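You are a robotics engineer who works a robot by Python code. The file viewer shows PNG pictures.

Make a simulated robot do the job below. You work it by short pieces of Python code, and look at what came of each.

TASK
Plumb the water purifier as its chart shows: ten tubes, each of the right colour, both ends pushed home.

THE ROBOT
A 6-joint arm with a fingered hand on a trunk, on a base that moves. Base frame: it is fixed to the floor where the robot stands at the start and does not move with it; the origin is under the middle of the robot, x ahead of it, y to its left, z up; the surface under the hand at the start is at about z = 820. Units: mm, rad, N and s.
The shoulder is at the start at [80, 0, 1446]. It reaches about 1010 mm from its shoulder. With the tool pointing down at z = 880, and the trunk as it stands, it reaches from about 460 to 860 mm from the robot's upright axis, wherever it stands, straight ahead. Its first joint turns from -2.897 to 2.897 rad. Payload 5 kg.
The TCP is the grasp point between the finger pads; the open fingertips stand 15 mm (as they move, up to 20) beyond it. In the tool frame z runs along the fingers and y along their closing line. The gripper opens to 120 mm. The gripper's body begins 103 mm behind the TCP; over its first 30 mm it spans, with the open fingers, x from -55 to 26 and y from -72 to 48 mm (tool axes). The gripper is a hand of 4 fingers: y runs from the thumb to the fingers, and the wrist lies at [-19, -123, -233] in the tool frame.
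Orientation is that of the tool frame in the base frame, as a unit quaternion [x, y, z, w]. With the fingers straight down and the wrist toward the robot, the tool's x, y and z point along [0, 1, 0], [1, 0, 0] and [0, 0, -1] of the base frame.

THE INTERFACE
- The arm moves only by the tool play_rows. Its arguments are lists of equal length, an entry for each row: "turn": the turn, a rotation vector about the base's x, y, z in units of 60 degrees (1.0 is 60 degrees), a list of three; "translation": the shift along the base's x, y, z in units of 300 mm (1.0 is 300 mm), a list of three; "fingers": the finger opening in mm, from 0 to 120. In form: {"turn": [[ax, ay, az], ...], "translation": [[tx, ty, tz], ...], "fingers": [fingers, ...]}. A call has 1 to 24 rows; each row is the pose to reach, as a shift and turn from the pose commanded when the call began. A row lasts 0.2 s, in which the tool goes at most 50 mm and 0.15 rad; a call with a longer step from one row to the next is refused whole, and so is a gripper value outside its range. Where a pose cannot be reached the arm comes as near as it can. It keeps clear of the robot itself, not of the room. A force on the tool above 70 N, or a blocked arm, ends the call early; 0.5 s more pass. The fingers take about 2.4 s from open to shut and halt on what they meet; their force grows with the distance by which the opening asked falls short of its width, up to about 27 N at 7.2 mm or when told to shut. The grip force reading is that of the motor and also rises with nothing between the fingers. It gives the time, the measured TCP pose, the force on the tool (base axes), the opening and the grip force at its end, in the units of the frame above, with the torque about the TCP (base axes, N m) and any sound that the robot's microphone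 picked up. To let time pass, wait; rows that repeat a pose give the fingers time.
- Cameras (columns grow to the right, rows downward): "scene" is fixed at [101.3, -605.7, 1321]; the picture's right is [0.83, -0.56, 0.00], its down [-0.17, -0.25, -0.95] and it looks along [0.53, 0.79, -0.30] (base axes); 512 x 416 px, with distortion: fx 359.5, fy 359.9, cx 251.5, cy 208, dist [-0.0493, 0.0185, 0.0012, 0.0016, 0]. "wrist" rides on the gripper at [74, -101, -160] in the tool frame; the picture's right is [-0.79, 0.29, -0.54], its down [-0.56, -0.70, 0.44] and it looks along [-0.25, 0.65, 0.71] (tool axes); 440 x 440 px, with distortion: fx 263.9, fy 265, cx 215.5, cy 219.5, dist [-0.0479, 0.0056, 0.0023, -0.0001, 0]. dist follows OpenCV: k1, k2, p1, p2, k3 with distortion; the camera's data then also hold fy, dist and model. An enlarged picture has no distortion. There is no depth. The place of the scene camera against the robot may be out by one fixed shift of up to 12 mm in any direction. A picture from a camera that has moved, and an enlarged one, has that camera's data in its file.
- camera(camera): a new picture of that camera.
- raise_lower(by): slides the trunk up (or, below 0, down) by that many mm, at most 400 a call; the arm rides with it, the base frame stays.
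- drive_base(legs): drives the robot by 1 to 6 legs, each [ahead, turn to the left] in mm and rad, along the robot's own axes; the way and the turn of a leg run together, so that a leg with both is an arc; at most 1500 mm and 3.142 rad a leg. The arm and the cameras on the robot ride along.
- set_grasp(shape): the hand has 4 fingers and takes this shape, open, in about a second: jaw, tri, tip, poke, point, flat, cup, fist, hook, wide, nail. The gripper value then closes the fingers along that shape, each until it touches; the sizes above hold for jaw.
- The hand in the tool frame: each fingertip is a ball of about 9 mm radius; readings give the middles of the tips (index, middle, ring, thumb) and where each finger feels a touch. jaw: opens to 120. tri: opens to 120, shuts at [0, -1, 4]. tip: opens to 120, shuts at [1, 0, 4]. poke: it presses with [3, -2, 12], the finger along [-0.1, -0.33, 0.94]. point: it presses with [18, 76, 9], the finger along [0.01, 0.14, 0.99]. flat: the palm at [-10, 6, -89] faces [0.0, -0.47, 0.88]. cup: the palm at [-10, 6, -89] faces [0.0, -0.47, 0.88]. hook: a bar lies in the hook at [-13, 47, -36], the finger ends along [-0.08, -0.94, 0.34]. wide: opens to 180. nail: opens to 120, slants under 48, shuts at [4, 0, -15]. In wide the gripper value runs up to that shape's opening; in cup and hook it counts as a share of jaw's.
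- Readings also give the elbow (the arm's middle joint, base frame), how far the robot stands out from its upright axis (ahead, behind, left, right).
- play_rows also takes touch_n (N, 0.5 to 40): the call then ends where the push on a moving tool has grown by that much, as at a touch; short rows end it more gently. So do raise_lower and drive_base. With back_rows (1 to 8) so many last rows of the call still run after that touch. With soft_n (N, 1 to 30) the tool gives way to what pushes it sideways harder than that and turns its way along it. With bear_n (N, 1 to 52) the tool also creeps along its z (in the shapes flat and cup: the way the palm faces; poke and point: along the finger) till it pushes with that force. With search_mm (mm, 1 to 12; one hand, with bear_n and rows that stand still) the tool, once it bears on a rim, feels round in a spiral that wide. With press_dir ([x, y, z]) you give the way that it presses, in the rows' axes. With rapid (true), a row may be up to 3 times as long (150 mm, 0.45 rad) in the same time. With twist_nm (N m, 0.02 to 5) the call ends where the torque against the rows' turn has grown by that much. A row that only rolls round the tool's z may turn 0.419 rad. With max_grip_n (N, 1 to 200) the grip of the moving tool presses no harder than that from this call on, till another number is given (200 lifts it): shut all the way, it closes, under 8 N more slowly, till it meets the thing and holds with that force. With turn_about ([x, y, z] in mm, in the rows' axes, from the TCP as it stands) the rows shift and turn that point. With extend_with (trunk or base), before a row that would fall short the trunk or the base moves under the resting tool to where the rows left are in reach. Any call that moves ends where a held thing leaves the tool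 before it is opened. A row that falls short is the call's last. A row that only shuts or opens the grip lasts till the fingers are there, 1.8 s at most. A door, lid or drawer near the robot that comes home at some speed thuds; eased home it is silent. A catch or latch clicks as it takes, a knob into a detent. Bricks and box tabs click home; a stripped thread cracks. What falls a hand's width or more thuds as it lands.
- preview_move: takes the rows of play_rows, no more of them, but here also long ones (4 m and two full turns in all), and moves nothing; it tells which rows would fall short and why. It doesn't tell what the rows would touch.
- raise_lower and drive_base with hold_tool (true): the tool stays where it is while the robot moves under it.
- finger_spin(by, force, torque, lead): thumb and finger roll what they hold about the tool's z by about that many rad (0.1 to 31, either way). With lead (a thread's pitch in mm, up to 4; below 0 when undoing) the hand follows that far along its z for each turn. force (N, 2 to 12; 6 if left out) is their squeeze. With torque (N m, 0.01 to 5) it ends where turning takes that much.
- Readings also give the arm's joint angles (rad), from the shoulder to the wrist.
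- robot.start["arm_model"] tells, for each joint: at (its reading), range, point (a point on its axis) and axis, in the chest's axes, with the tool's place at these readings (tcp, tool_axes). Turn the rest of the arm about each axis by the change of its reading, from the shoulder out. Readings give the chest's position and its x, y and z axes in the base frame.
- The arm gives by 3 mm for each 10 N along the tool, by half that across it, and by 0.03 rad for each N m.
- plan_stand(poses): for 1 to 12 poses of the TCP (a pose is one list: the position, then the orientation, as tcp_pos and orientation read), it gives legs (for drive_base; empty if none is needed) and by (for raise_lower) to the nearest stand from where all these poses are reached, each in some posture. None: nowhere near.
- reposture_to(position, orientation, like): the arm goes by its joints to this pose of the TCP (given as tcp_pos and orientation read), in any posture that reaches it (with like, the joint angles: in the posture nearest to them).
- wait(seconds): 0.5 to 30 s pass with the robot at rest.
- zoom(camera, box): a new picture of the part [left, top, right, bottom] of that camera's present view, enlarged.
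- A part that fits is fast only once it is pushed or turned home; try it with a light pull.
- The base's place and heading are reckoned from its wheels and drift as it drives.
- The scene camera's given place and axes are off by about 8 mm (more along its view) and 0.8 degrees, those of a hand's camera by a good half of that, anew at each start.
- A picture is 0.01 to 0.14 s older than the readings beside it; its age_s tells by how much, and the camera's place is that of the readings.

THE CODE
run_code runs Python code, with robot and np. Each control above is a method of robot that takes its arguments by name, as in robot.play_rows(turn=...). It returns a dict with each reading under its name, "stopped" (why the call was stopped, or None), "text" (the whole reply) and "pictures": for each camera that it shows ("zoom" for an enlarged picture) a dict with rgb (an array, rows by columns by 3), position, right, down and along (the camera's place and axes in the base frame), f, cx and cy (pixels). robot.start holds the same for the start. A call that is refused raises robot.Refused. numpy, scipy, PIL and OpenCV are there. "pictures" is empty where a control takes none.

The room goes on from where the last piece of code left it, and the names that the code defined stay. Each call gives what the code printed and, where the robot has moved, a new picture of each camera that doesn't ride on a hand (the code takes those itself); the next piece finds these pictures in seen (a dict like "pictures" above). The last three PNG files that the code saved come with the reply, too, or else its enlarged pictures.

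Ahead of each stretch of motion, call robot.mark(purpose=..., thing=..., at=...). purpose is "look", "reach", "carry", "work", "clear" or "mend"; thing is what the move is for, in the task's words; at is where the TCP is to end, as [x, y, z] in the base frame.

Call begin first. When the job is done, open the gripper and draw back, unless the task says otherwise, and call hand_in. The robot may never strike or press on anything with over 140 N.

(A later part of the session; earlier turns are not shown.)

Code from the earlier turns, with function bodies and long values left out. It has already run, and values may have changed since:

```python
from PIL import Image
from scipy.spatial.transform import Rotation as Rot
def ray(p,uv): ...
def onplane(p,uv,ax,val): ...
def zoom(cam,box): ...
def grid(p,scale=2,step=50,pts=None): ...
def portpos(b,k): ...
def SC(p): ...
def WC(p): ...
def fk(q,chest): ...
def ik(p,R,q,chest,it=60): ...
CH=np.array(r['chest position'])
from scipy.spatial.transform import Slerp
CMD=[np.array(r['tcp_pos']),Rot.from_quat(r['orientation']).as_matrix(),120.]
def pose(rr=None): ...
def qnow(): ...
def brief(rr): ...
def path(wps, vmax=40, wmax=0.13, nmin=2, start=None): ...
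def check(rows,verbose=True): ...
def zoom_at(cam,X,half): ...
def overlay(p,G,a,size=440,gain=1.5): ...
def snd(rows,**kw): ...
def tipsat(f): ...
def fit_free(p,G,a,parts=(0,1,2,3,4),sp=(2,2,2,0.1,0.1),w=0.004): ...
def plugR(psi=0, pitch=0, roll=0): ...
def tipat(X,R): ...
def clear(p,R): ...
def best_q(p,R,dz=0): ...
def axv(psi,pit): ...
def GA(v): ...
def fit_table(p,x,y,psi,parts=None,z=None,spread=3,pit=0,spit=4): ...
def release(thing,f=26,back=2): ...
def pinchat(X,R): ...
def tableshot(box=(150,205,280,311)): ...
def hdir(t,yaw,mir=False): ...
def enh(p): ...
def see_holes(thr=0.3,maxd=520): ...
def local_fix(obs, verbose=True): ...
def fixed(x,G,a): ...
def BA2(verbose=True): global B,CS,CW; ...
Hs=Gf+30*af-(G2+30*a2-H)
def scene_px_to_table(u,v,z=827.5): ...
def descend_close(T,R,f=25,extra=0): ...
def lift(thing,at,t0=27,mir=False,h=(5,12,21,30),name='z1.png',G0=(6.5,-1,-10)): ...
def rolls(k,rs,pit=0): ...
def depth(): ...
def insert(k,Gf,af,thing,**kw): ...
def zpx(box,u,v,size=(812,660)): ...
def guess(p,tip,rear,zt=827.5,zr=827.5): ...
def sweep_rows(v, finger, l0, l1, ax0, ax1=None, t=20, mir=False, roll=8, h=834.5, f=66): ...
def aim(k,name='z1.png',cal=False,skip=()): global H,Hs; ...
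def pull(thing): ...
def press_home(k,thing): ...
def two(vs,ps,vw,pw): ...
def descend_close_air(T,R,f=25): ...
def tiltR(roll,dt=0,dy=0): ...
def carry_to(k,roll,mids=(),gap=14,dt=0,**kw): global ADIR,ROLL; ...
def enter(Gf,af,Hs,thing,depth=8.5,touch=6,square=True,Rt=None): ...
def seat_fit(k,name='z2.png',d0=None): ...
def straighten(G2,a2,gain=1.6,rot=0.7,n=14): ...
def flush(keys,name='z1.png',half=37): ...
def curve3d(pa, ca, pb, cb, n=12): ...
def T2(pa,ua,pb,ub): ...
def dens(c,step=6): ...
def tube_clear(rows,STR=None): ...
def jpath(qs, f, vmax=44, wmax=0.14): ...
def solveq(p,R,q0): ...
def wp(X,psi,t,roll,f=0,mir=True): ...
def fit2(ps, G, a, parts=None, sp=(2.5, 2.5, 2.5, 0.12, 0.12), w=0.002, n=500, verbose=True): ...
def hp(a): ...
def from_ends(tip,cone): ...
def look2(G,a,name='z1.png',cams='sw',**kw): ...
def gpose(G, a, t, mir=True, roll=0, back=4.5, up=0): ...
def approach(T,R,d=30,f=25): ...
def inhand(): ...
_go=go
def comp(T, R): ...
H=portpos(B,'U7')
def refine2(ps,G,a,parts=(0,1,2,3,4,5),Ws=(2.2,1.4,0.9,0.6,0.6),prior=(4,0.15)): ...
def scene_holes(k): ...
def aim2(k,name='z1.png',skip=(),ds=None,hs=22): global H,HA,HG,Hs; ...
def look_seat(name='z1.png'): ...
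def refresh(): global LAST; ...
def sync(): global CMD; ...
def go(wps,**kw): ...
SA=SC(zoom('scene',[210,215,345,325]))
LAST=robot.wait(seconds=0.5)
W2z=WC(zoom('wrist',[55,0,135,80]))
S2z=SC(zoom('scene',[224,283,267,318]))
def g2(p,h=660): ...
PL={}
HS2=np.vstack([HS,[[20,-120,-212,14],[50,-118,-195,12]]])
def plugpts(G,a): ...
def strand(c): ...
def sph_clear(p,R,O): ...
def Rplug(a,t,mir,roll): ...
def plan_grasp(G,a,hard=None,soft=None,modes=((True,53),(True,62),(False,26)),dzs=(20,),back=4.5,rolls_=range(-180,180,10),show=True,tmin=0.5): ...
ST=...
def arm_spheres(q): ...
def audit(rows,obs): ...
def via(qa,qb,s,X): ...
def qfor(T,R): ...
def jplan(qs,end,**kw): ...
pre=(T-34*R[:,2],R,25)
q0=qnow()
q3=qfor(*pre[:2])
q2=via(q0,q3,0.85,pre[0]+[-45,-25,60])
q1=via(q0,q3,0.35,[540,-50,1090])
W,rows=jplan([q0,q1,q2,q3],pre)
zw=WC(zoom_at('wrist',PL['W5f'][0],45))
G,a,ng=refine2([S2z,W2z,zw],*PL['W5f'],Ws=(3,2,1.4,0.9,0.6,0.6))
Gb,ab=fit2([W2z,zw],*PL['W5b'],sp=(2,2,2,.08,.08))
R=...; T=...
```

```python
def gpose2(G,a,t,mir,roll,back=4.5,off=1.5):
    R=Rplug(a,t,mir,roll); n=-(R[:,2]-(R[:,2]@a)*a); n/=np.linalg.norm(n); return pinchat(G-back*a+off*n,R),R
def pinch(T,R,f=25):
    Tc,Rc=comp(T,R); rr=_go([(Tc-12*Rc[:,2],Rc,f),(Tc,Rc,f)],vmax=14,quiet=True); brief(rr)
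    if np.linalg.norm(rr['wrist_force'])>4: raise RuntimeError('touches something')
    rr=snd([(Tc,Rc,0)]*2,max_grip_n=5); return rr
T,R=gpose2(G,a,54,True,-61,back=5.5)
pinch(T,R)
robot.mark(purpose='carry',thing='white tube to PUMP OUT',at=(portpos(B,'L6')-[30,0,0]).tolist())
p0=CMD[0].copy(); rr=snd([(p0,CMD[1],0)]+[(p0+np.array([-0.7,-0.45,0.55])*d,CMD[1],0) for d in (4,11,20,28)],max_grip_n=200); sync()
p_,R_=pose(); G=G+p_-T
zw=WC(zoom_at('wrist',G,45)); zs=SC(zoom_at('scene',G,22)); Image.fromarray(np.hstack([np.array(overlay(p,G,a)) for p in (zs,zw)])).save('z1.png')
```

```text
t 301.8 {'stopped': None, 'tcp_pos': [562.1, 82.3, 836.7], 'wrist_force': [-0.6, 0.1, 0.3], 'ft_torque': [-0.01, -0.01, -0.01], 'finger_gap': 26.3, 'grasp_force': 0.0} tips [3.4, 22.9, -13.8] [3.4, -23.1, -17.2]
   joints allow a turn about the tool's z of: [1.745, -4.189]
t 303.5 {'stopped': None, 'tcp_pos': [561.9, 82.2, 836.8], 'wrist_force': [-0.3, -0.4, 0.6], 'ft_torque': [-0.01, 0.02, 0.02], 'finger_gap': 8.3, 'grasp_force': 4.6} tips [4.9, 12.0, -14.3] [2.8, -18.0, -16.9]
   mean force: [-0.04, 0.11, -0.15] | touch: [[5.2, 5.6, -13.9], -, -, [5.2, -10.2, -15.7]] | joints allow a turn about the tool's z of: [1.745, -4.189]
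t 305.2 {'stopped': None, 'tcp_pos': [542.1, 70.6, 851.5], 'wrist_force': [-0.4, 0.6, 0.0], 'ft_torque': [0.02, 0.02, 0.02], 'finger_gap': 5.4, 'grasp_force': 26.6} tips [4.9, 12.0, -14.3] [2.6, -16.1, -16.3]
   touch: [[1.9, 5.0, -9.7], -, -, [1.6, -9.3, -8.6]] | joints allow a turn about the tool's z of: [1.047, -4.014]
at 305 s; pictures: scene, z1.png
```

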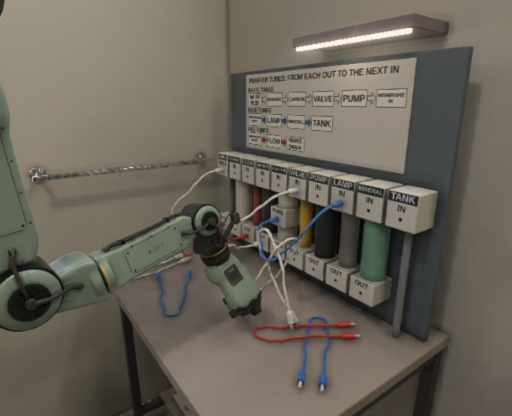

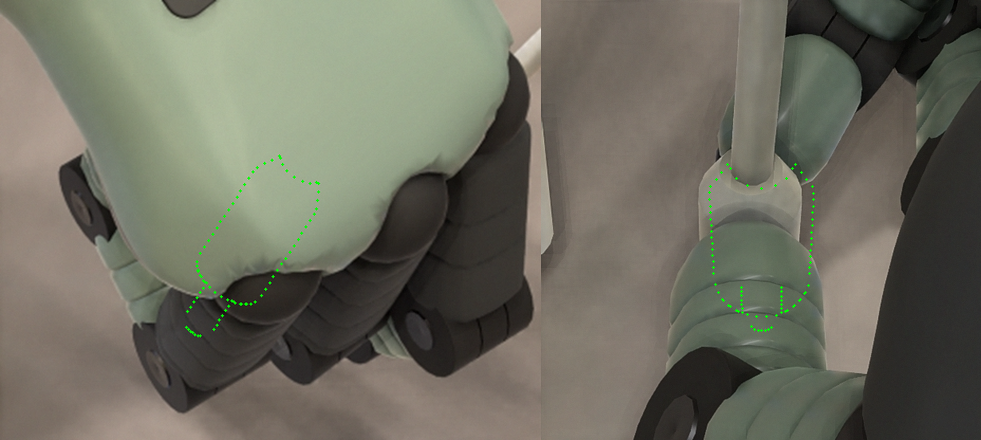

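```python
HG=R_.T@(G-p_)+[0.5,0,1.2]; HA=R_.T@a; inhand()
def sight(p,R,X,dz=None):
    o=np.array(SA['position']); q=best_q(p,R,LAST['chest position'][2]-CH[2] if dz is None else dz); S=np.c_[p+HS2[:,:3]@R.T,HS2[:,3]]
    if q: S=np.vstack([S,arm_spheres(np.array(q[0]))])
    u=(X-o)/np.linalg.norm(X-o); v=S[:,:3]-o; s=v@u; d=np.linalg.norm(v-s[:,None]*u,axis=1)-S[:,3]; d[s>np.linalg.norm(X-o)]=99; return '%.0f(%d)'%(d.min(),d.argmin())
Hh=portpos(B,'L6')
for roll in (-40,-30,-20,-10,0,10,20,35,45):
    R=plugR(0,0,roll); p=tipat(Hh-[14,0,0],R); print(roll,'tip',sight(p,R,Hh-[14,0,0]),'hole',sight(p,R,Hh),'cone',sight(p,R,Hh-[58,0,0]),{n:'%.0f(%d)'%sph_clear(p,R,ST[n]) for n in ('B2','W4f','W4b')})
```

```text
in hand [ 2.07  0.01 -8.97] t 54.1 yaw -0.0
-40 tip -1(5) hole 5(5) cone 10(1) {'B2': '-7(7)', 'W4f': '-21(15)', 'W4b': '-23(15)'}
-30 tip -8(5) hole 1(5) cone 10(1) {'B2': '-7(14)', 'W4f': '-11(15)', 'W4b': '-11(14)'}
-20 tip -6(5) hole 2(5) cone 6(6) {'B2': '-11(14)', 'W4f': '-4(14)', 'W4b': '-2(14)'}
-10 tip 1(5) hole 7(5) cone -1(7) {'B2': '-20(14)', 'W4f': '-12(14)', 'W4b': '8(14)'}
0 tip 4(6) hole 12(17) cone -13(7) {'B2': '-19(14)', 'W4f': '-17(14)', 'W4b': '12(4)'}
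10 tip -20(17) hole -13(17) cone -36(17) {'B2': '-21(13)', 'W4f': '-19(14)', 'W4b': '7(4)'}
20 tip -24(17) hole -17(17) cone -44(17) {'B2': '-5(13)', 'W4f': '-18(14)', 'W4b': '5(4)'}
35 tip -4(15) hole 4(15) cone -19(15) {'B2': '3(12)', 'W4f': '-16(14)', 'W4b': '9(4)'}
45 tip -10(13) hole -1(13) cone -3(13) {'B2': '1(4)', 'W4f': '-15(14)', 'W4b': '15(4)'}
at 305 s; pictures: none, as the robot has not moved
```

```python
def gw(X,psi,pit,roll,f=0): R=plugR(psi,pit,roll); return (np.array(X,float)-R@HG,R,f)
Wc=[gw([500,20,880],185,-58,-50),gw([490,-90,885],245,-52,-25),gw([560,-175,895],300,-35,0),gw([660,-165,902],345,-10,15),gw([700,-70,907],2,0,15),gw([700,0,909],0,0,2)]
Ri=plugR(0,0,-4); Wc.append((tipat(Hh-[14,0,0],Ri),Ri,0))
rows=path(Wc,vmax=34,wmax=0.14); check(rows); OB={n:ST[n] for n in ('B2','W4f','W4b','R2')}; audit(rows,OB)
for i in range(0,len(rows),3):
    p,R,f=rows[i]; print(i,(p+R@HG).round(0),np.round(hp(R@HA)),{n:'%.0f(%d)'%sph_clear(p,R,OB[n]) for n in OB},sight(p,R,p+R@(HG+28*HA)))
```

```text
rows 30 ik True joint margin 0.42 max dq 0.19 q [ 0.18  0.22  1.43  0.89 -1.06 -2.34] clear table/board/wall [ 28.  34. 517.]
audit (mm,row,part) {'B2': (-22, 29, 14), 'W4f': (-15, 29, 14), 'W4b': (-3, 27, 4), 'R2': (36, 0, 3)} forearm low 976
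0 [539.  64. 862.] [143. -60.] {'B2': '60(14)', 'W4f': '54(4)', 'W4b': '56(3)', 'R2': '36(3)'} 1(12)
3 [508.  39. 876.] [171. -59.] {'B2': '70(4)', 'W4f': '54(4)', 'W4b': '66(3)', 'R2': '46(2)'} 5(10)
6 [496.  -5. 882.] [-158.  -58.] {'B2': '72(4)', 'W4f': '47(3)', 'W4b': '72(3)', 'R2': '49(2)'} 18(10)
9 [491. -72. 884.] [-124.  -54.] {'B2': '95(4)', 'W4f': '60(3)', 'W4b': '95(3)', 'R2': '58(2)'} 29(10)
12 [ 503. -129.  888.] [-92. -48.] {'B2': '115(4)', 'W4f': '79(3)', 'W4b': '116(3)', 'R2': '79(2)'} 27(1)
15 [ 550. -173.  894.] [-65. -38.] {'B2': '124(4)', 'W4f': '89(3)', 'W4b': '126(3)', 'R2': '87(2)'} 23(1)
18 [ 597. -174.  898.] [-41. -27.] {'B2': '112(4)', 'W4f': '78(3)', 'W4b': '117(3)', 'R2': '79(0)'} 17(1)
21 [ 648. -168.  901.] [-20. -14.] {'B2': '108(4)', 'W4f': '73(3)', 'W4b': '112(3)', 'R2': '74(0)'} -1(17)
24 [ 693. -108.  906.] [-4. -3.] {'B2': '62(12)', 'W4f': '40(4)', 'W4b': '80(3)', 'R2': '63(5)'} -40(17)
27 [700.  -4. 909.] [ 0. -0.] {'B2': '-1(13)', 'W4f': '1(14)', 'W4b': '-3(4)', 'R2': '89(5)'} -8(17)
at 305 s; pictures: none, as the robot has not moved
```

```python
go(Wc,vmax=34,wmax=0.14,quiet=True); brief(LAST); sync(); ADIR=np.array([1.,0,0])
Image.fromarray(tableshot((200,205,370,343))).save('z2.png')
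Gf,af=aim2('L6')
```

```text
settled by [-0.97 -0.82 -0.8 ]
pose off by [-1.29 -2.85  1.64] -> resync
t 313.4 {'stopped': None, 'tcp_pos': [715.930333063496, 24.479659384207622, 907.5009122276552], 'wrist_force': [0.8, -0.9, -0.4], 'ft_torque': [0.01, -0.07, 0.04], 'finger_gap': 5.8, 'grasp_force': 26.4} tips [4.8, 11.0, -13.6] [3.4, -15.1, -16.7]
   touch: [[2.3, 4.9, -9.8], -, -, [1.6, -10.2, -10.2]] | joints allow a turn about the tool's z of: [1.222, -1.396]
holes [('U2', 1.02, [-0.0, 0.0]), ('L7', 1.35, [0.0, 0.0])] fix [ 0.06 -0.18  0.16] [-0.01 -0.01 -0.01] sd [1.27 0.2  0.37]
scene holes [('L6', 0.97, [-0.1, 0.0, -0.0]), ('L7', 1.15, [0.1, 0.0, 0.1])]
    [18, 46] tip-hole [-12.44  -1.97  -1.44] axis deg [ 0.29 -1.58]
    [11, 43] tip-hole [-10.33   1.02  -2.27] axis deg [ 2.29 -1.98]
    [22, 32] tip-hole [-16.85  -8.55   0.04] axis deg [-4.45 -1.01]
    [13, 15] tip-hole [-20.18  -1.84   2.12] axis deg [4.68 0.31]
in hand [ 2.32  1.12 -5.32] t 55.6 yaw 0.1
at 314 s; pictures: scene, z2.png, z1.png
```

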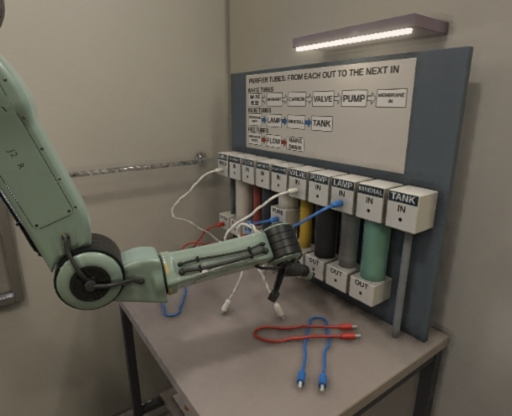

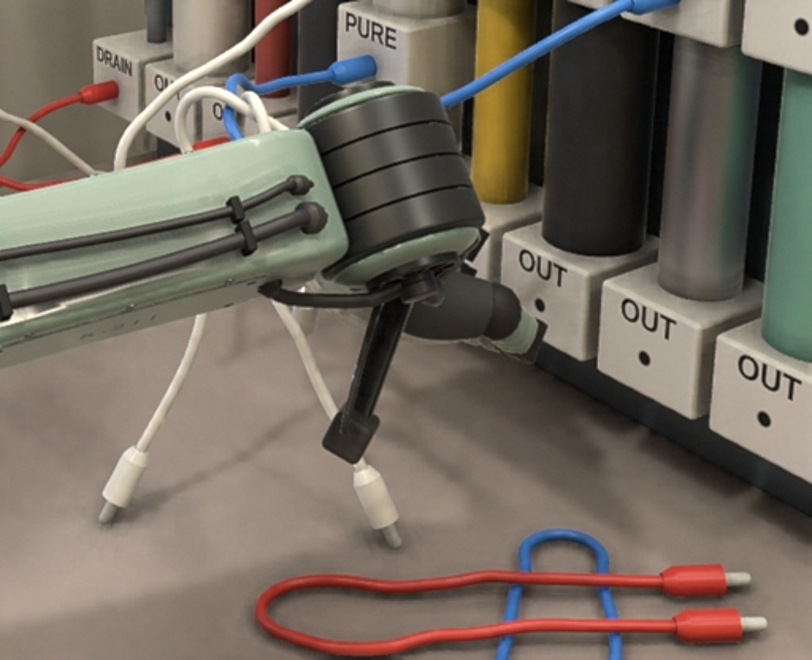

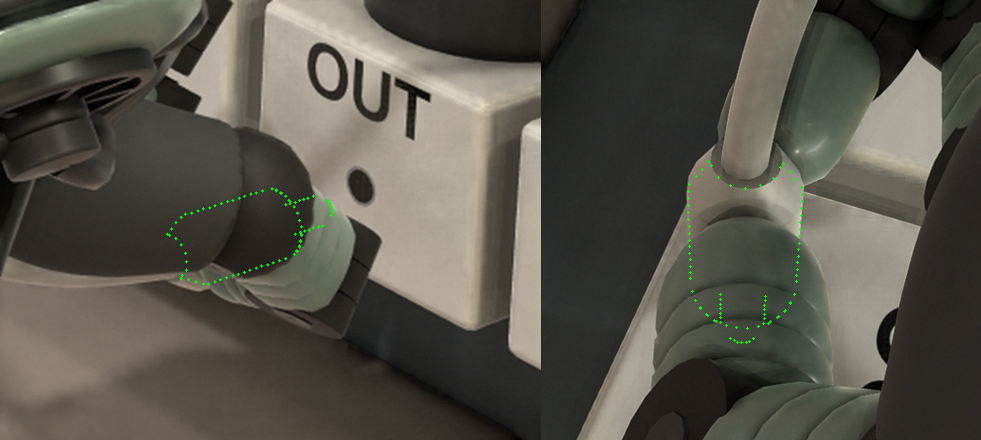

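```python
p_,R_=pose(); ZW0=(WC(zoom_at('wrist',p_+R_@np.array([8,-1,-18]),37)),p_,R_,dict(LAST))
tip=p_+R_@(np.array([2.5,-1,-9])+30*HA); Q=Rot.from_euler('Z',-18,degrees=True).as_matrix(); p1=tip+Q@(CMD[0]-tip)
print(clear(p1,Q@CMD[1])); robot.mark(purpose='look',thing='stem of the white plug',at=p1.tolist())
go([(p1,Q@CMD[1],0)],vmax=20,wmax=0.11); sync()
HG=np.array([3.,-1,-9]); HA=hdir(55,0,True)
Gf,af=aim2('L6')
Image.fromarray(enh(ZW0[0])).resize((660,660),Image.BICUBIC).save('z2.png')
```

```text
(np.float64(85.10857124960853), np.float64(22.968319709685908), np.float64(573.1086936019112))
rows 5 ik True joint margin 0.71 max dq 0.14 q [ 0.05  0.14  1.54  0.58 -0.78 -1.9 ] clear table/board/wall [ 85.  23. 573.]
t 314.8 {'stopped': None, 'tcp_pos': [715.8, 33.6, 906.7], 'wrist_force': [-0.4, -1.2, 0.6], 'ft_torque': [0.13, 0.03, 0.1], 'finger_gap': 5.8, 'grasp_force': 27.0} tips [4.8, 11.0, -13.6] [3.4, -15.1, -16.7]
   touch: [[3.3, 5.6, -10.0], -, -, [2.5, -10.3, -9.9]] | joints allow a turn about the tool's z of: [0.873, -2.094]
settled by [0.95 0.1  0.7 ]
pose off by [-0.43  2.69 -0.1 ] -> resync
holes [('L4', 1.14, [-0.1, -0.0]), ('L7', 1.32, [0.0, 0.1])] fix [-0.19 -1.05 -0.03] [-0.17 -0.   -0.03] sd [0.72 0.44 0.31]
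scene holes [('L6', 1.03, [-0.1, 0.1, -0.0]), ('L7', 1.15, [0.1, 0.0, 0.1])]
    [55, 36] tip-hole [-16.44  -2.76  -2.72] axis deg [-17.76  -2.16]
    [46, 21] tip-hole [-17.02  -3.6   -2.69] axis deg [-21.83  -4.54]
    [39, 14] tip-hole [-17.54  -4.27  -2.48] axis deg [-23.54  -4.44]
    [27, 13] tip-hole [-15.85  -0.7   -0.71] axis deg [-18.18  -1.34]
in hand [ 4.68 -1.27 -7.29] t 56.2 yaw -0.5
at 319 s; pictures: scene, z1.png, z2.png
```

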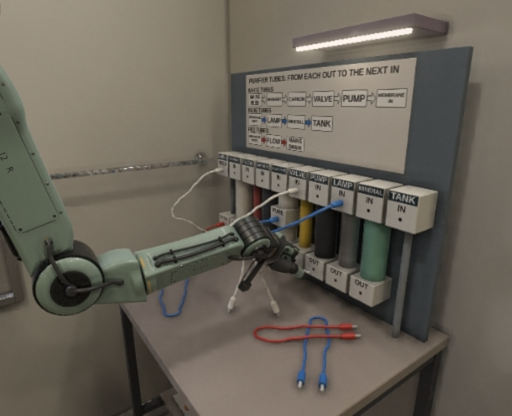

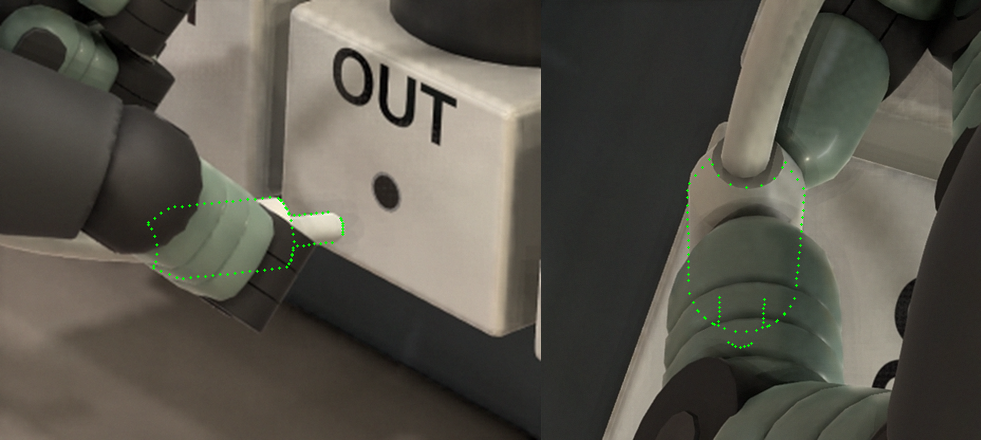

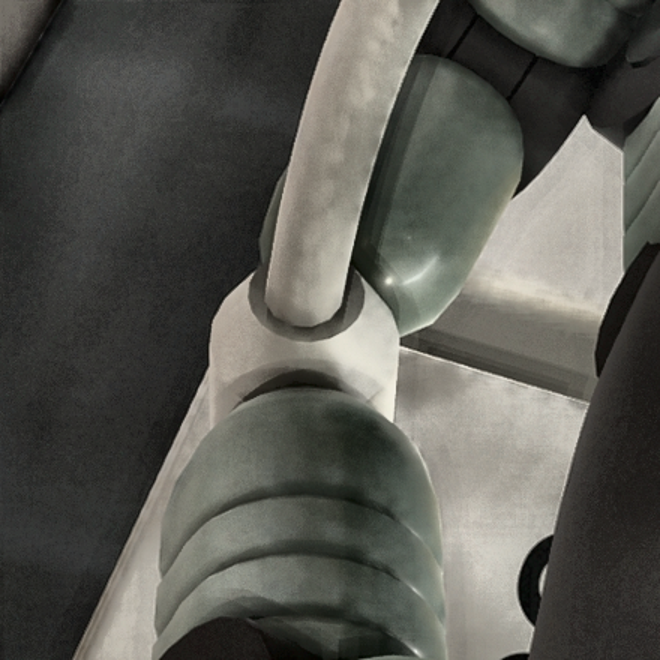

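```python
def reaim(k,name='z1.png'):
    # in-hand pose known: only fix the hand against the holes
    global H,Hs
    H=portpos(B,k); refresh(); p_,R_=pose(); obs=see_holes(thr=0.6); x=local_fix(obs) if obs else np.zeros(6)
    Gf,af=p_+R_@HG,R_@HA; G2,a2=fixed(x,Gf,af); d=G2+30*a2-H; Hs=Gf+30*af-d; print('TIP-HOLE',d,'axis deg',np.degrees(a2[1:]))
    zw=WC(zoom_at('wrist',Gf,40)); zs=SC(zoom_at('scene',G2+16*a2,22)); Image.fromarray(np.hstack([np.array(overlay(zs,G2,a2)),np.array(overlay(zw,Gf,af))])).save(name); return Gf,af
p_,R_=pose(); Q=Rot.align_vectors([[1,0,0]],[af])[0].as_matrix(); R1=Q@CMD[1]; p1=CMD[0]+(CMD[1]-R1)@(HG+30*HA)+(Hs-[7,0,0]-(Gf+30*af))
robot.mark(purpose='carry',thing='white tube to PUMP OUT',at=p1.tolist())
_go([(p1,R1,0)],vmax=20,wmax=0.11); Gf,af=reaim('L6')
```

```text
rows 5 ik True joint margin 0.61 max dq 0.15 q [ 0.18  0.23  1.4   0.94 -1.03 -2.39] clear table/board/wall [ 85.  25. 574.]
t 320.6 {'stopped': None, 'tcp_pos': [724.8, 28.4, 911.3], 'wrist_force': [-0.5, 0.0, 0.1], 'ft_torque': [0.0, -0.01, 0.03], 'finger_gap': 4.7, 'grasp_force': 27.0} tips [6.1, 10.6, -13.8] [3.4, -15.1, -16.7]
   touch: [[5.2, 4.8, -9.2], -, -, [3.6, -10.0, -10.3]] | joints allow a turn about the tool's z of: [1.222, -1.396]
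holes [('U2', 1.02, [0.0, -0.1]), ('L7', 1.41, [0.0, 0.1])] fix [-0.27 -1.17  0.51] [-0.11 -0.15  0.19] sd [1.31 0.19 0.32]
TIP-HOLE [-5.18 -0.7   0.71] axis deg [-0.1   0.13]
at 321 s; pictures: scene, z1.png
```

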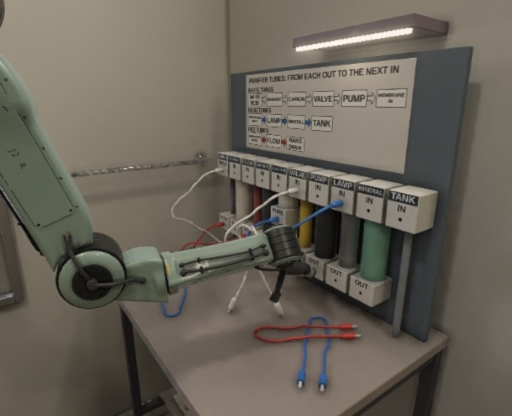

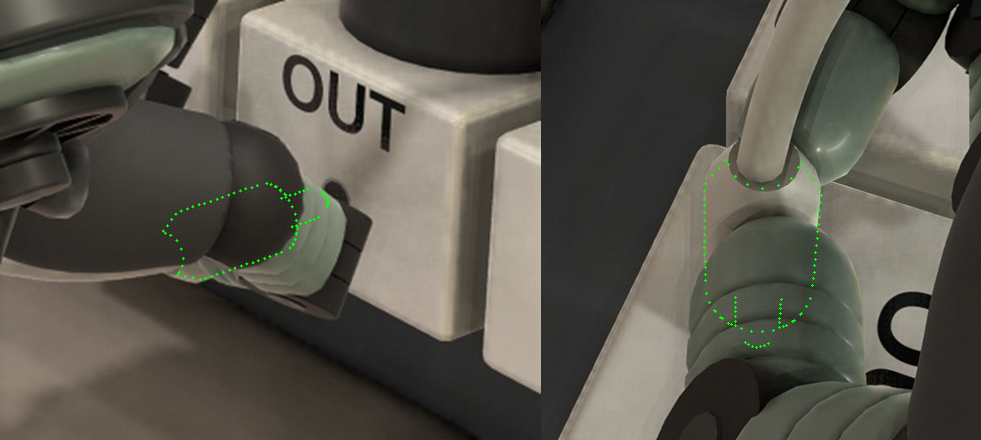

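```python
insert('L6',Gf,af,'white tube into PUMP OUT')
```

```text
clearance at home [ 85.7  12.  589. ]
t 322.1 {'stopped': None, 'tcp_pos': [736.9, 29.5, 908.3], 'wrist_force': [-3.3, -0.4, 1.4], 'ft_torque': [-0.03, -0.04, -0.03], 'finger_gap': 4.6, 'grasp_force': 27.2} tips [6.1, 10.6, -13.8] [3.4, -15.1, -16.7]
   touch: [[5.0, 5.2, -8.5], -, -, [3.0, -10.3, -8.0]] | joints allow a turn about the tool's z of: [1.222, -1.396]
depth by hand 5.2 tip-hole [ 5.24 -0.66 -0.33]
t 323.8 {'stopped': None, 'tcp_pos': [742.2, 30.0, 908.9], 'wrist_force': [-13.7, -1.1, 2.0], 'ft_torque': [0.01, -0.01, -0.03], 'finger_gap': 5.5, 'grasp_force': 26.7} tips [6.1, 10.6, -13.8] [3.4, -15.1, -16.7]
   mean force: [-12.16, -1.62, 2.29] | touch: [[4.5, 4.6, -8.0], -, -, [4.0, -10.0, -7.8]] | joints allow a turn about the tool's z of: [1.222, -1.396]
depth 10.5
t 326.2 {'stopped': None, 'tcp_pos': [746.7, 28.5, 910.3], 'wrist_force': [-14.9, -1.8, 3.3], 'ft_torque': [-0.04, 0.04, 0.0], 'finger_gap': 5.8, 'grasp_force': 27.3} tips [6.1, 10.6, -13.8] [3.4, -15.1, -16.7]
   touch: [[5.4, 5.9, -8.1], -, -, [5.8, -10.1, -8.4]] | joints allow a turn about the tool's z of: [1.222, -1.396] | heard: snap
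depth 15.0
pull 3.6 N, hand moved -1.7
at 327 s; pictures: scene, z1.png
```

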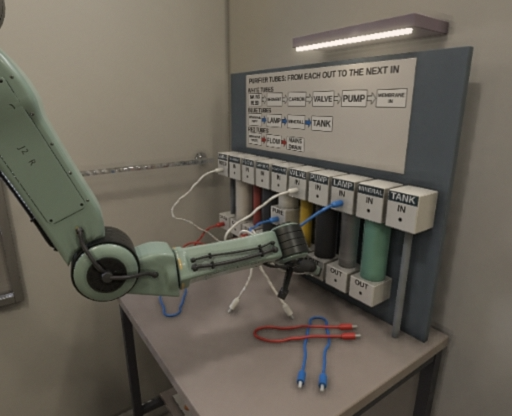

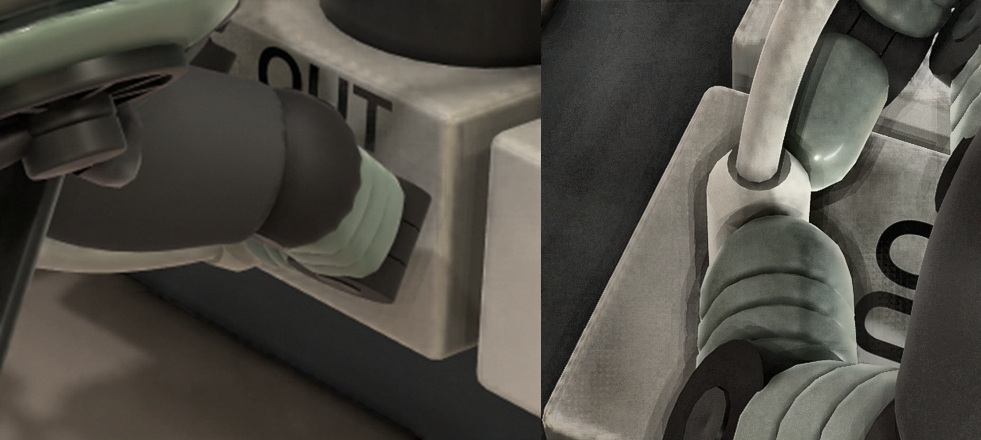

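```python
release('white tube in PUMP OUT',f=28)
p_,R_=pose(); Q=Rot.from_euler('X',14,degrees=True).as_matrix(); Q2=Rot.from_euler('ZX',[-12,16],degrees=True).as_matrix()
W=[(p_+[-12,-3,30],R_,30),(p_+[-24,-45,46],Q@R_,30),(p_+[-50,-140,50],Q2@R_,28)]
go(W,vmax=28,touch_n=None) if False else go(W,vmax=28)
SA=SC(zoom('scene',[205,215,340,325])); WA=WC(robot.camera(camera='wrist')['pictures']['wrist']); grid(SA,2,50).save('z1.png'); grid(WA,2,50).save('z2.png')
```

```text
rows 9 ik True joint margin 0.63 max dq 0.14 q [ 0.5   0.21  1.48  1.18 -1.16 -2.32] clear table/board/wall [ 98.  17. 591.]
t 329.8 {'stopped': None, 'tcp_pos': [693.7, -112.0, 959.4], 'wrist_force': [0.5, -0.1, 0.2], 'ft_torque': [0.0, 0.01, 0.0], 'finger_gap': 28.3, 'grasp_force': 0.1} tips [4.4, 23.1, -14.6] [2.6, -23.8, -16.5]
   joints allow a turn about the tool's z of: [1.396, -1.396]
settled by [1.75 3.08 0.13]
pose off by [-1.15  2.54  0.03] -> resync
at 331 s; pictures: scene, z1.png, z2.png
```

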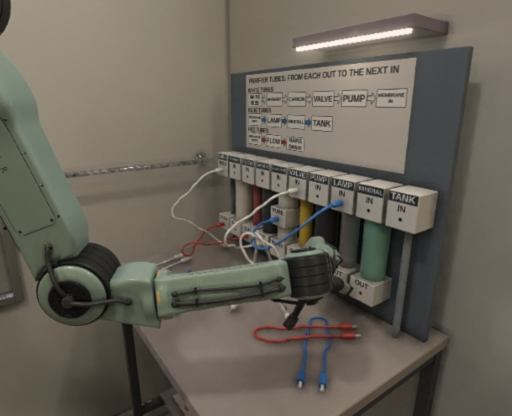

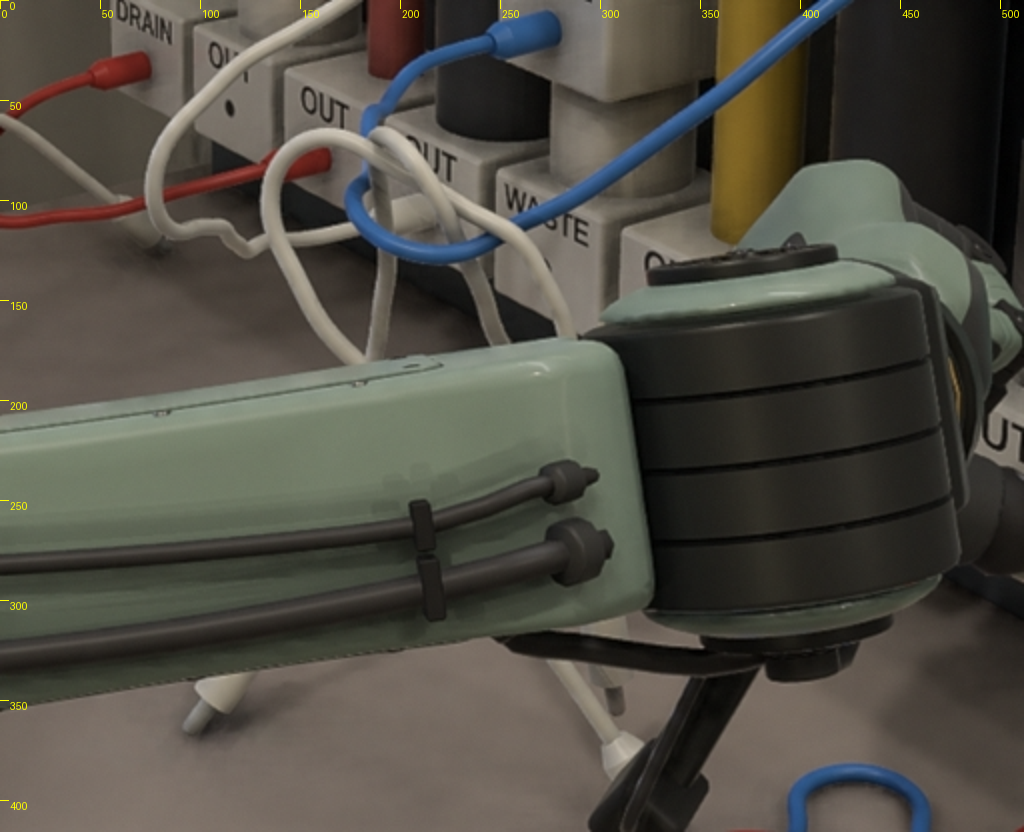

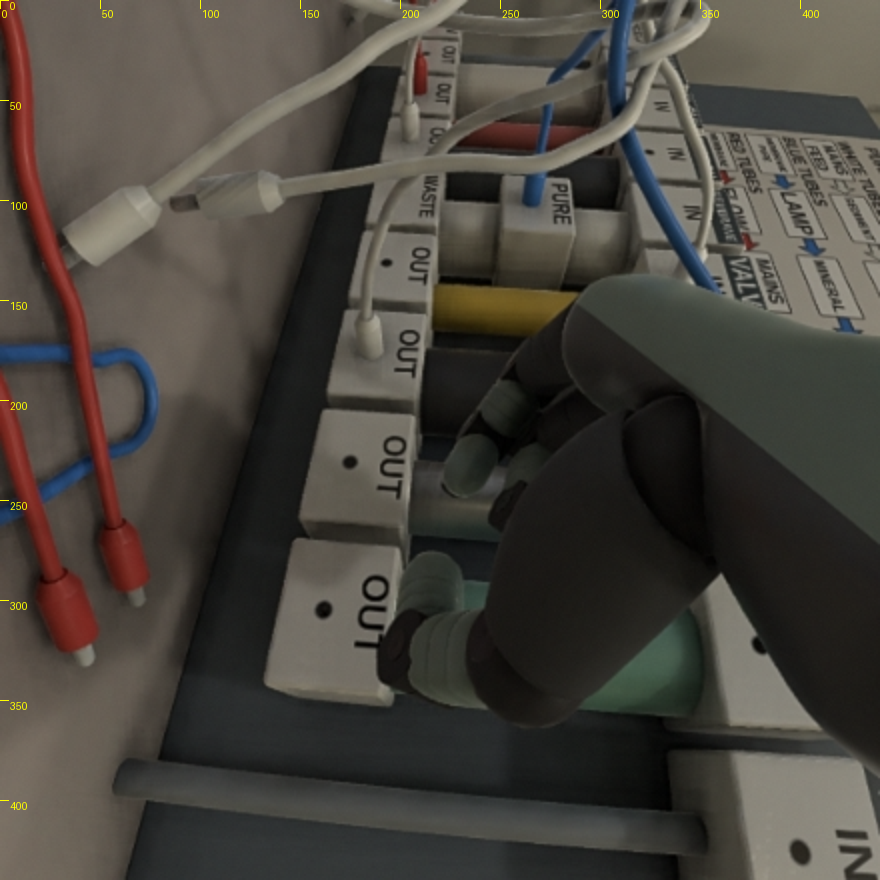

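```python
SK=SC(zoom('scene',[232,218,288,264])); Image.fromarray(enh(SK)).resize((1024,832),Image.BICUBIC).save('z1.png')
WK=WC(zoom('wrist',[240,0,380,140])); Image.fromarray(enh(WK)).resize((770,770),Image.BICUBIC).save('z2.png')
WP=WC(zoom('wrist',[10,20,190,200])); grid(WP,2,50).save('z3.png'); print(WA['position'])
```

```text
[ 506.41 -177.57  963.16]
at 331 s; pictures: z1.png, z2.png, z3.png
```

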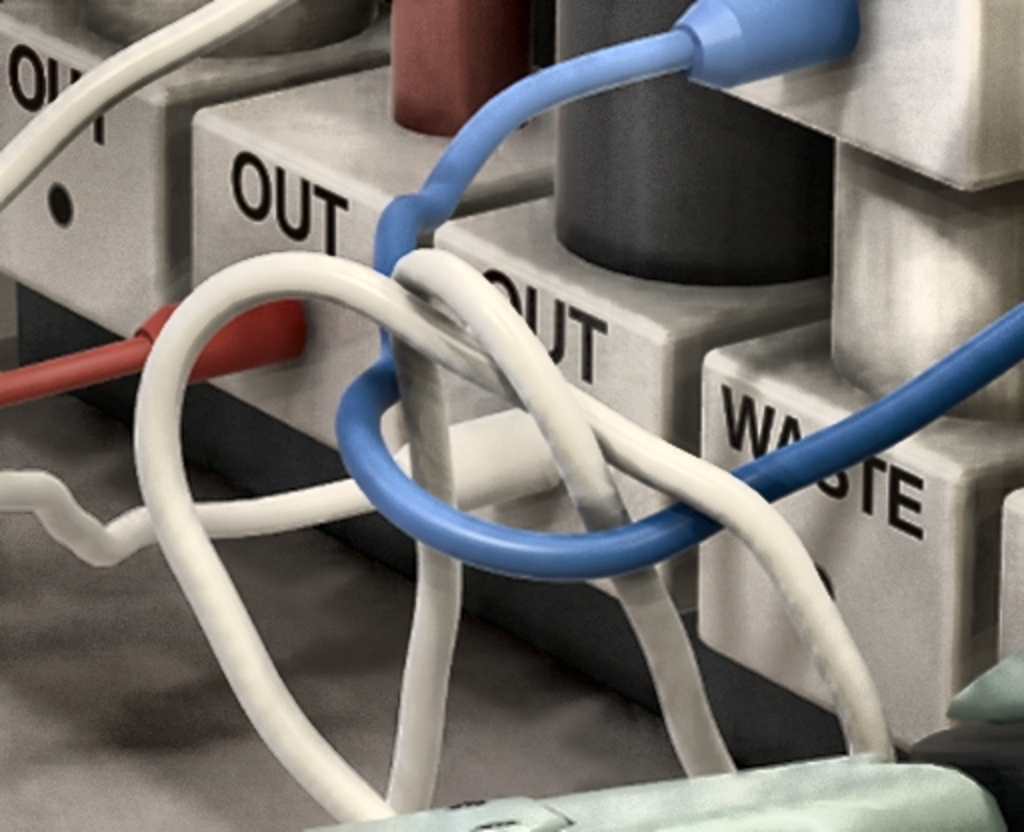

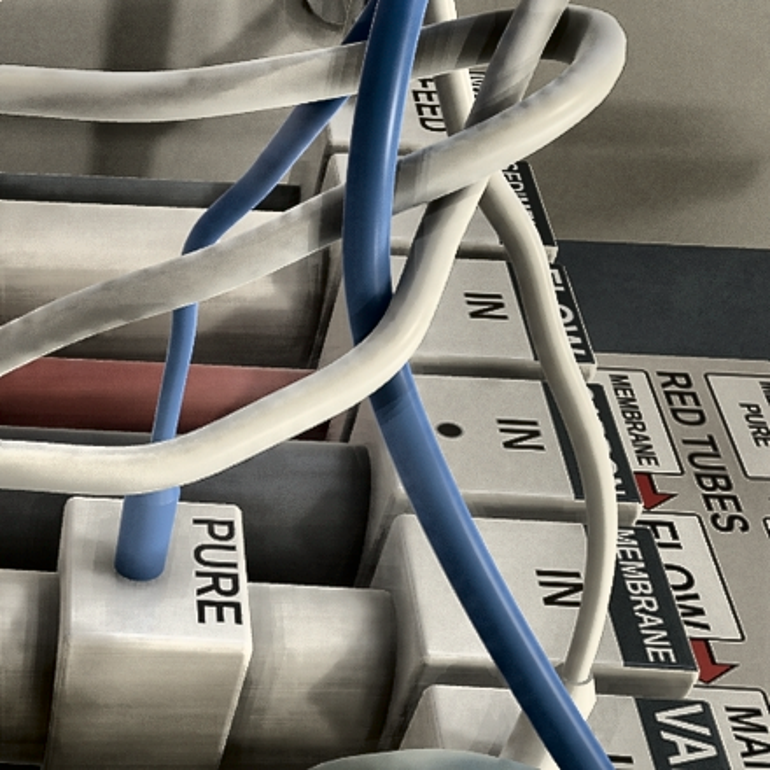

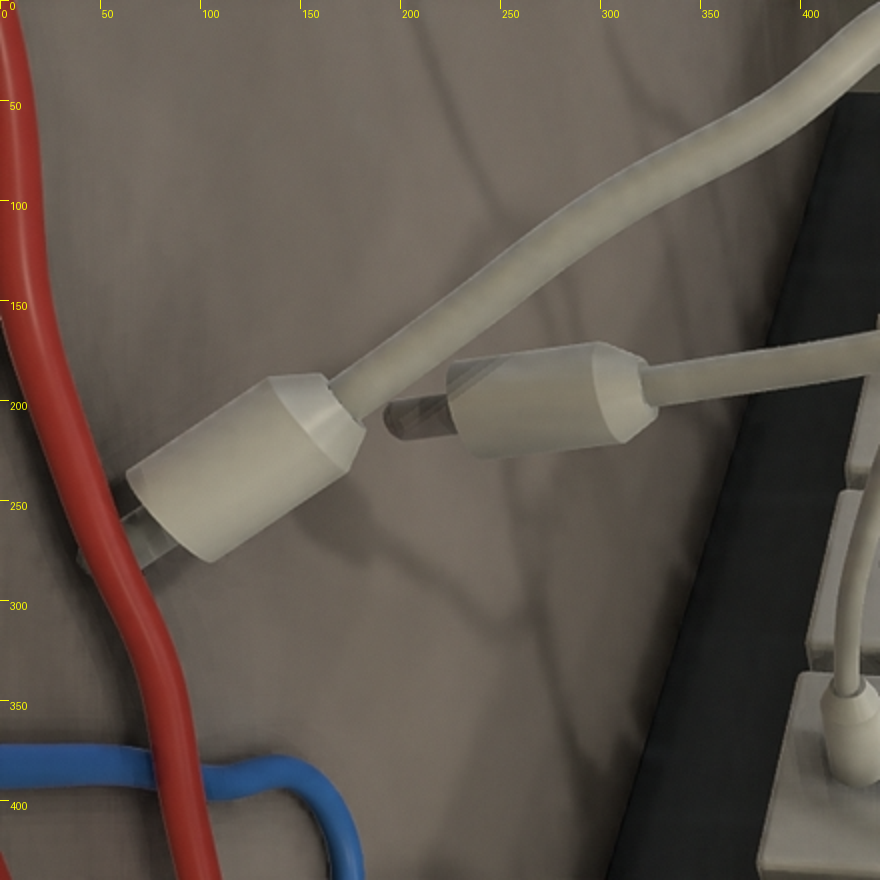

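```python
cb=T2(WP,(172,200),SA,(306,371)); tb=onplane(WP,(45,283),2,823); print(cb,tb,np.linalg.norm(cb[:3]-tb))
tf=T2(WP,(193,208),SA,(309,355)); print('W4f tip',tf)
G,a=fit2([WP,SA],*from_ends(tb,cb),sp=(2,2,2,.08,.08)); PL['W4b']=(G,a)
r_=ray(WP,(325,193)); s=np.linspace(100,350,500); P=r_[0]+s[:,None]*r_[1]; d=np.abs(np.linalg.norm(P-tf[:3],axis=1)-44); c=P[P[:,2]>tf[2]][np.argsort(d[P[:,2]>tf[2]])[:6]]; print(c.round(0))
for n,(uw,us) in dict(bight=((352,12),(190,64)),x4b2=((312,63),(254,118)),x5b2=((309,33),(232,130))).items(): print(n,T2(WA,uw,SA,us))
print('W4b leg',curve3d(WA,[(80,100),(130,60),(175,30),(230,0)],SA,[(306,371),(275,332),(225,250),(180,180),(145,135),(133,100),(160,68)],5).round(0))
print('W5b tip',onplane(SA,(95,365),2,823).round(0))
Image.fromarray(np.hstack([np.array(overlay(p,G,a)) for p in (WP,SA)])).save('z1.png')
```

```text
[602.6 -40.7 866.4   1. ] [625.38 -50.15 823.  ] 49.91667331706216
W4f tip [619.2 -22.4 860.4   1. ]
plug G [611.99 -42.69 851.88] heading -3.6 pitch -62.0 scores [0.67, 0.47]
[[632.   8. 889.]
 [609. -26. 903.]
 [609. -26. 903.]
 [632.   8. 889.]
 [632.   9. 889.]
 [608. -27. 903.]]
bight [ 582.8   52.7 1042.7    2.5]
x4b2 [ 602.    12.9 1014.8    1.6]
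x5b2 [ 586.3   16.8 1008.8    0.1]
W4b leg [[688.  76. 789.   0.]
 [644.  60. 849.   0.]
 [607.  35. 897.   0.]
 [595.  47. 926.   0.]
 [625. 183. 951.   0.]]
W5b tip [533.  96. 823.]
at 331 s; pictures: z1.png
```

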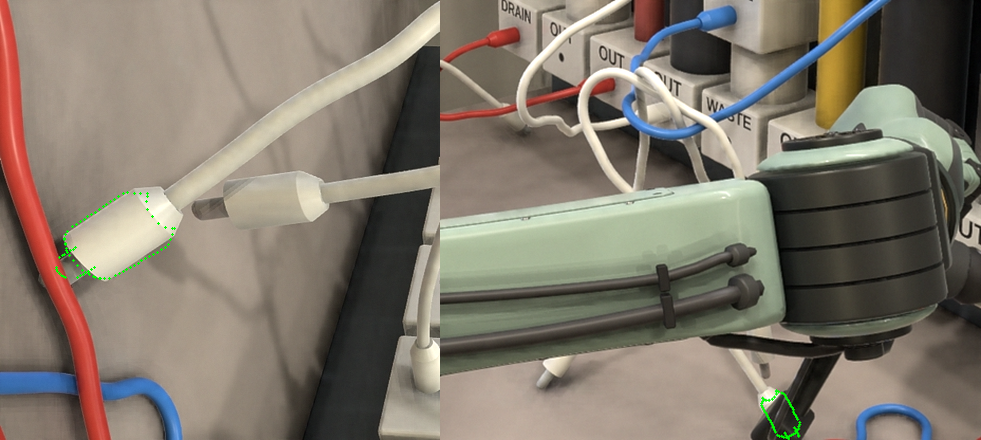

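```python
res=[fit_table(WP,x,y,psi,spread=4,pit=pit,spit=40) for x,y,psi,pit in ((618,-33,-70,-45),(615,-35,-60,-55),(620,-30,-90,-40))]
for v,sc in res: print(v,sc,GA(v)[0])
v=max(res,key=lambda r:r[1])[0]; G,a=GA(v); G,a,ng=refine2([WP],G,a,prior=(1.5,0.15)); print(G,hp(a),ng,G+30*a); PL['W4b']=(G,a)
Gh,ah,sc=fit_free(WP,np.array([612,-15,888.]),axv(-40,-80),sp=(5,6,6,.15,.15),w=0.001); Gh,ah,ng=refine2([WP],Gh,ah); print(Gh,hp(ah),ng); PL['W4f']=(Gh,ah)
im=overlay(WP,G,a); Image.fromarray(np.hstack([np.array(im),np.array(overlay(WP,Gh,ah)),np.array(overlay(SA,G,a))])).save('z1.png')
```

```text
[625.35 -24.1  -65.94 -48.66] 0.7498677364301669 [625.35 -24.1  836.97]
[623.35 -30.61 -45.4  -57.71] 0.6762886233447234 [623.35 -30.61 837.53]
[625.37 -24.03 -65.14 -48.18] 0.7491445698959642 [625.37 -24.03 836.93]
[619.68 -31.16 843.73] (-64.17391238162043, -50.83653349424056) [158] [627.93 -48.21 820.47]
[626.37  -4.36 879.6 ] (-34.57614942039112, -80.89130402598882) [138]
at 331 s; pictures: z1.png
```

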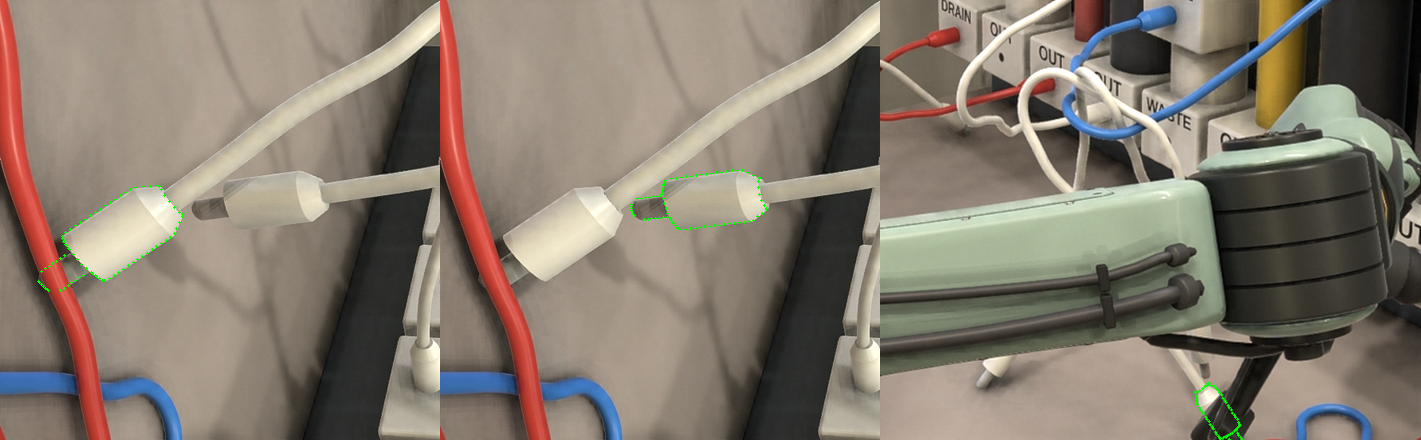

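```python
G=G+1.5*(np.array(WP['position'])-G)/np.linalg.norm(np.array(WP['position'])-G)*1.5; PL['W4b']=(G,a)
ST.update(B2=strand([(722,182,1009),(680,165,1005),(620,110,1005),(585,60,1008),(586,17,1009),(602,10,1012),(650,-20,1055),(722,-49,1108)]),
 W4f=strand([Gh-14*ah,(620,0,950),(606,8,1005),(602,13,1016),(583,52,1035),(570,90,1030)]),W4b=strand([G-14*a,(600,5,890),(585,45,935),(565,85,990),(570,90,1030)]),
 W5f=strand([(722,28,909),(670,30,915),(620,28,960),(586,25,1005),(583,52,1043)]),W5b=strand([(583,52,1043),(585,70,990),(575,80,920),(550,90,860),(533,96,823)]),
 R2=strand([(715,-140,823),(620,-60,823),(555,-15,823),(540,-40,823),(600,-95,823),(690,-165,823)]))
o=plan_grasp(G,a,hard=plugpts(Gh,ah),soft=np.vstack([ST[m] for m in ST if m not in('W4b',)]),modes=((True,54),))
```

```text
mir 54 roll 0 dz 20 table 21 board 70 hard -1(0) soft 8(4) z [ 0.02 -0.05 -1.  ] ([0.21, 0.15, 1.53, 0.38, -1.15, -0.74], 0.86)
mir 54 roll 10 dz 20 table 16 board 74 hard 2(0) soft 5(4) z [ 0.12 -0.01 -0.99] ([0.21, 0.07, 1.58, 0.38, -0.99, -0.64], 0.99)
mir 54 roll 20 dz 20 table 12 board 76 hard 5(0) soft 5(4) z [ 0.22  0.01 -0.98] ([0.2, 0.01, 1.61, 0.37, -0.82, -0.52], 0.96)
mir 54 roll 30 dz 20 table 7 board 80 hard 7(0) soft 3(5) z [ 0.32  0.02 -0.95] ([0.17, -0.05, 1.62, 0.3, -0.63, -0.36], 0.95)
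mir 54 roll 40 dz 20 table 3 board 85 hard 10(0) soft -3(5) z [ 0.41  0.02 -0.91] ([0.13, -0.1, 1.6, 0.13, -0.44, -0.08], 0.97)
at 331 s; pictures: none, as the robot has not moved
```

```python
T,R=gpose2(G,a,54,True,18); pre=(T-32*R[:,2],R,25); p_,R_=pose(); Rm=Slerp([0,1],Rot.from_matrix([R_,R]))(0.65).as_matrix()
W=[(np.array([615,-115,915.]),Rm,26),(pre[0]+[-8,-22,8],R,25),pre]; rows=path(W,vmax=30); check(rows); audit(rows,dict(ST,P=plugpts(Gh,ah),Q=plugpts(G,a)))
robot.mark(purpose='reach',thing='white tube for VALVE OUT',at=T.tolist())
go(W,vmax=30,quiet=True); brief(LAST)
G,a=look2(G,a,sp=(2,2,2,0.09,0.09),n=700)
Image.fromarray(tableshot((200,205,370,343))).save('z2.png')
```

```text
rows 13 ik True joint margin 0.73 max dq 0.21 q [ 0.21  0.01  1.71  0.35 -0.94 -0.51] clear table/board/wall [ 45.  72. 652.]
audit (mm,row,part) {'B2': (36, 12, 14), 'W4f': (6, 12, 4), 'W4b': (18, 12, 0), 'W5f': (29, 12, 4), 'W5b': (80, 12, 14), 'R2': (42, 12, 5), 'W3': (160, 12, 4), 'P': (6, 12, 0), 'Q': (20, 12, 0)} forearm low 989
settled by [0.29 1.15 0.33]
t 334.4 {'stopped': None, 'tcp_pos': [613.6878486693936, -34.15461342056615, 866.0345311385037], 'wrist_force': [0.3, 0.5, 0.2], 'ft_torque': [0.02, 0.0, 0.01], 'finger_gap': 25.8, 'grasp_force': 0.0} tips [4.4, 21.9, -15.8] [2.6, -22.6, -16.1]
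   joints allow a turn about the tool's z of: [3.142, -2.618]
plug G [620.28 -32.24 842.07] heading -65.7 pitch -49.8 scores [0.84, 0.55]
at 334 s; pictures: scene, z1.png, z2.png
```

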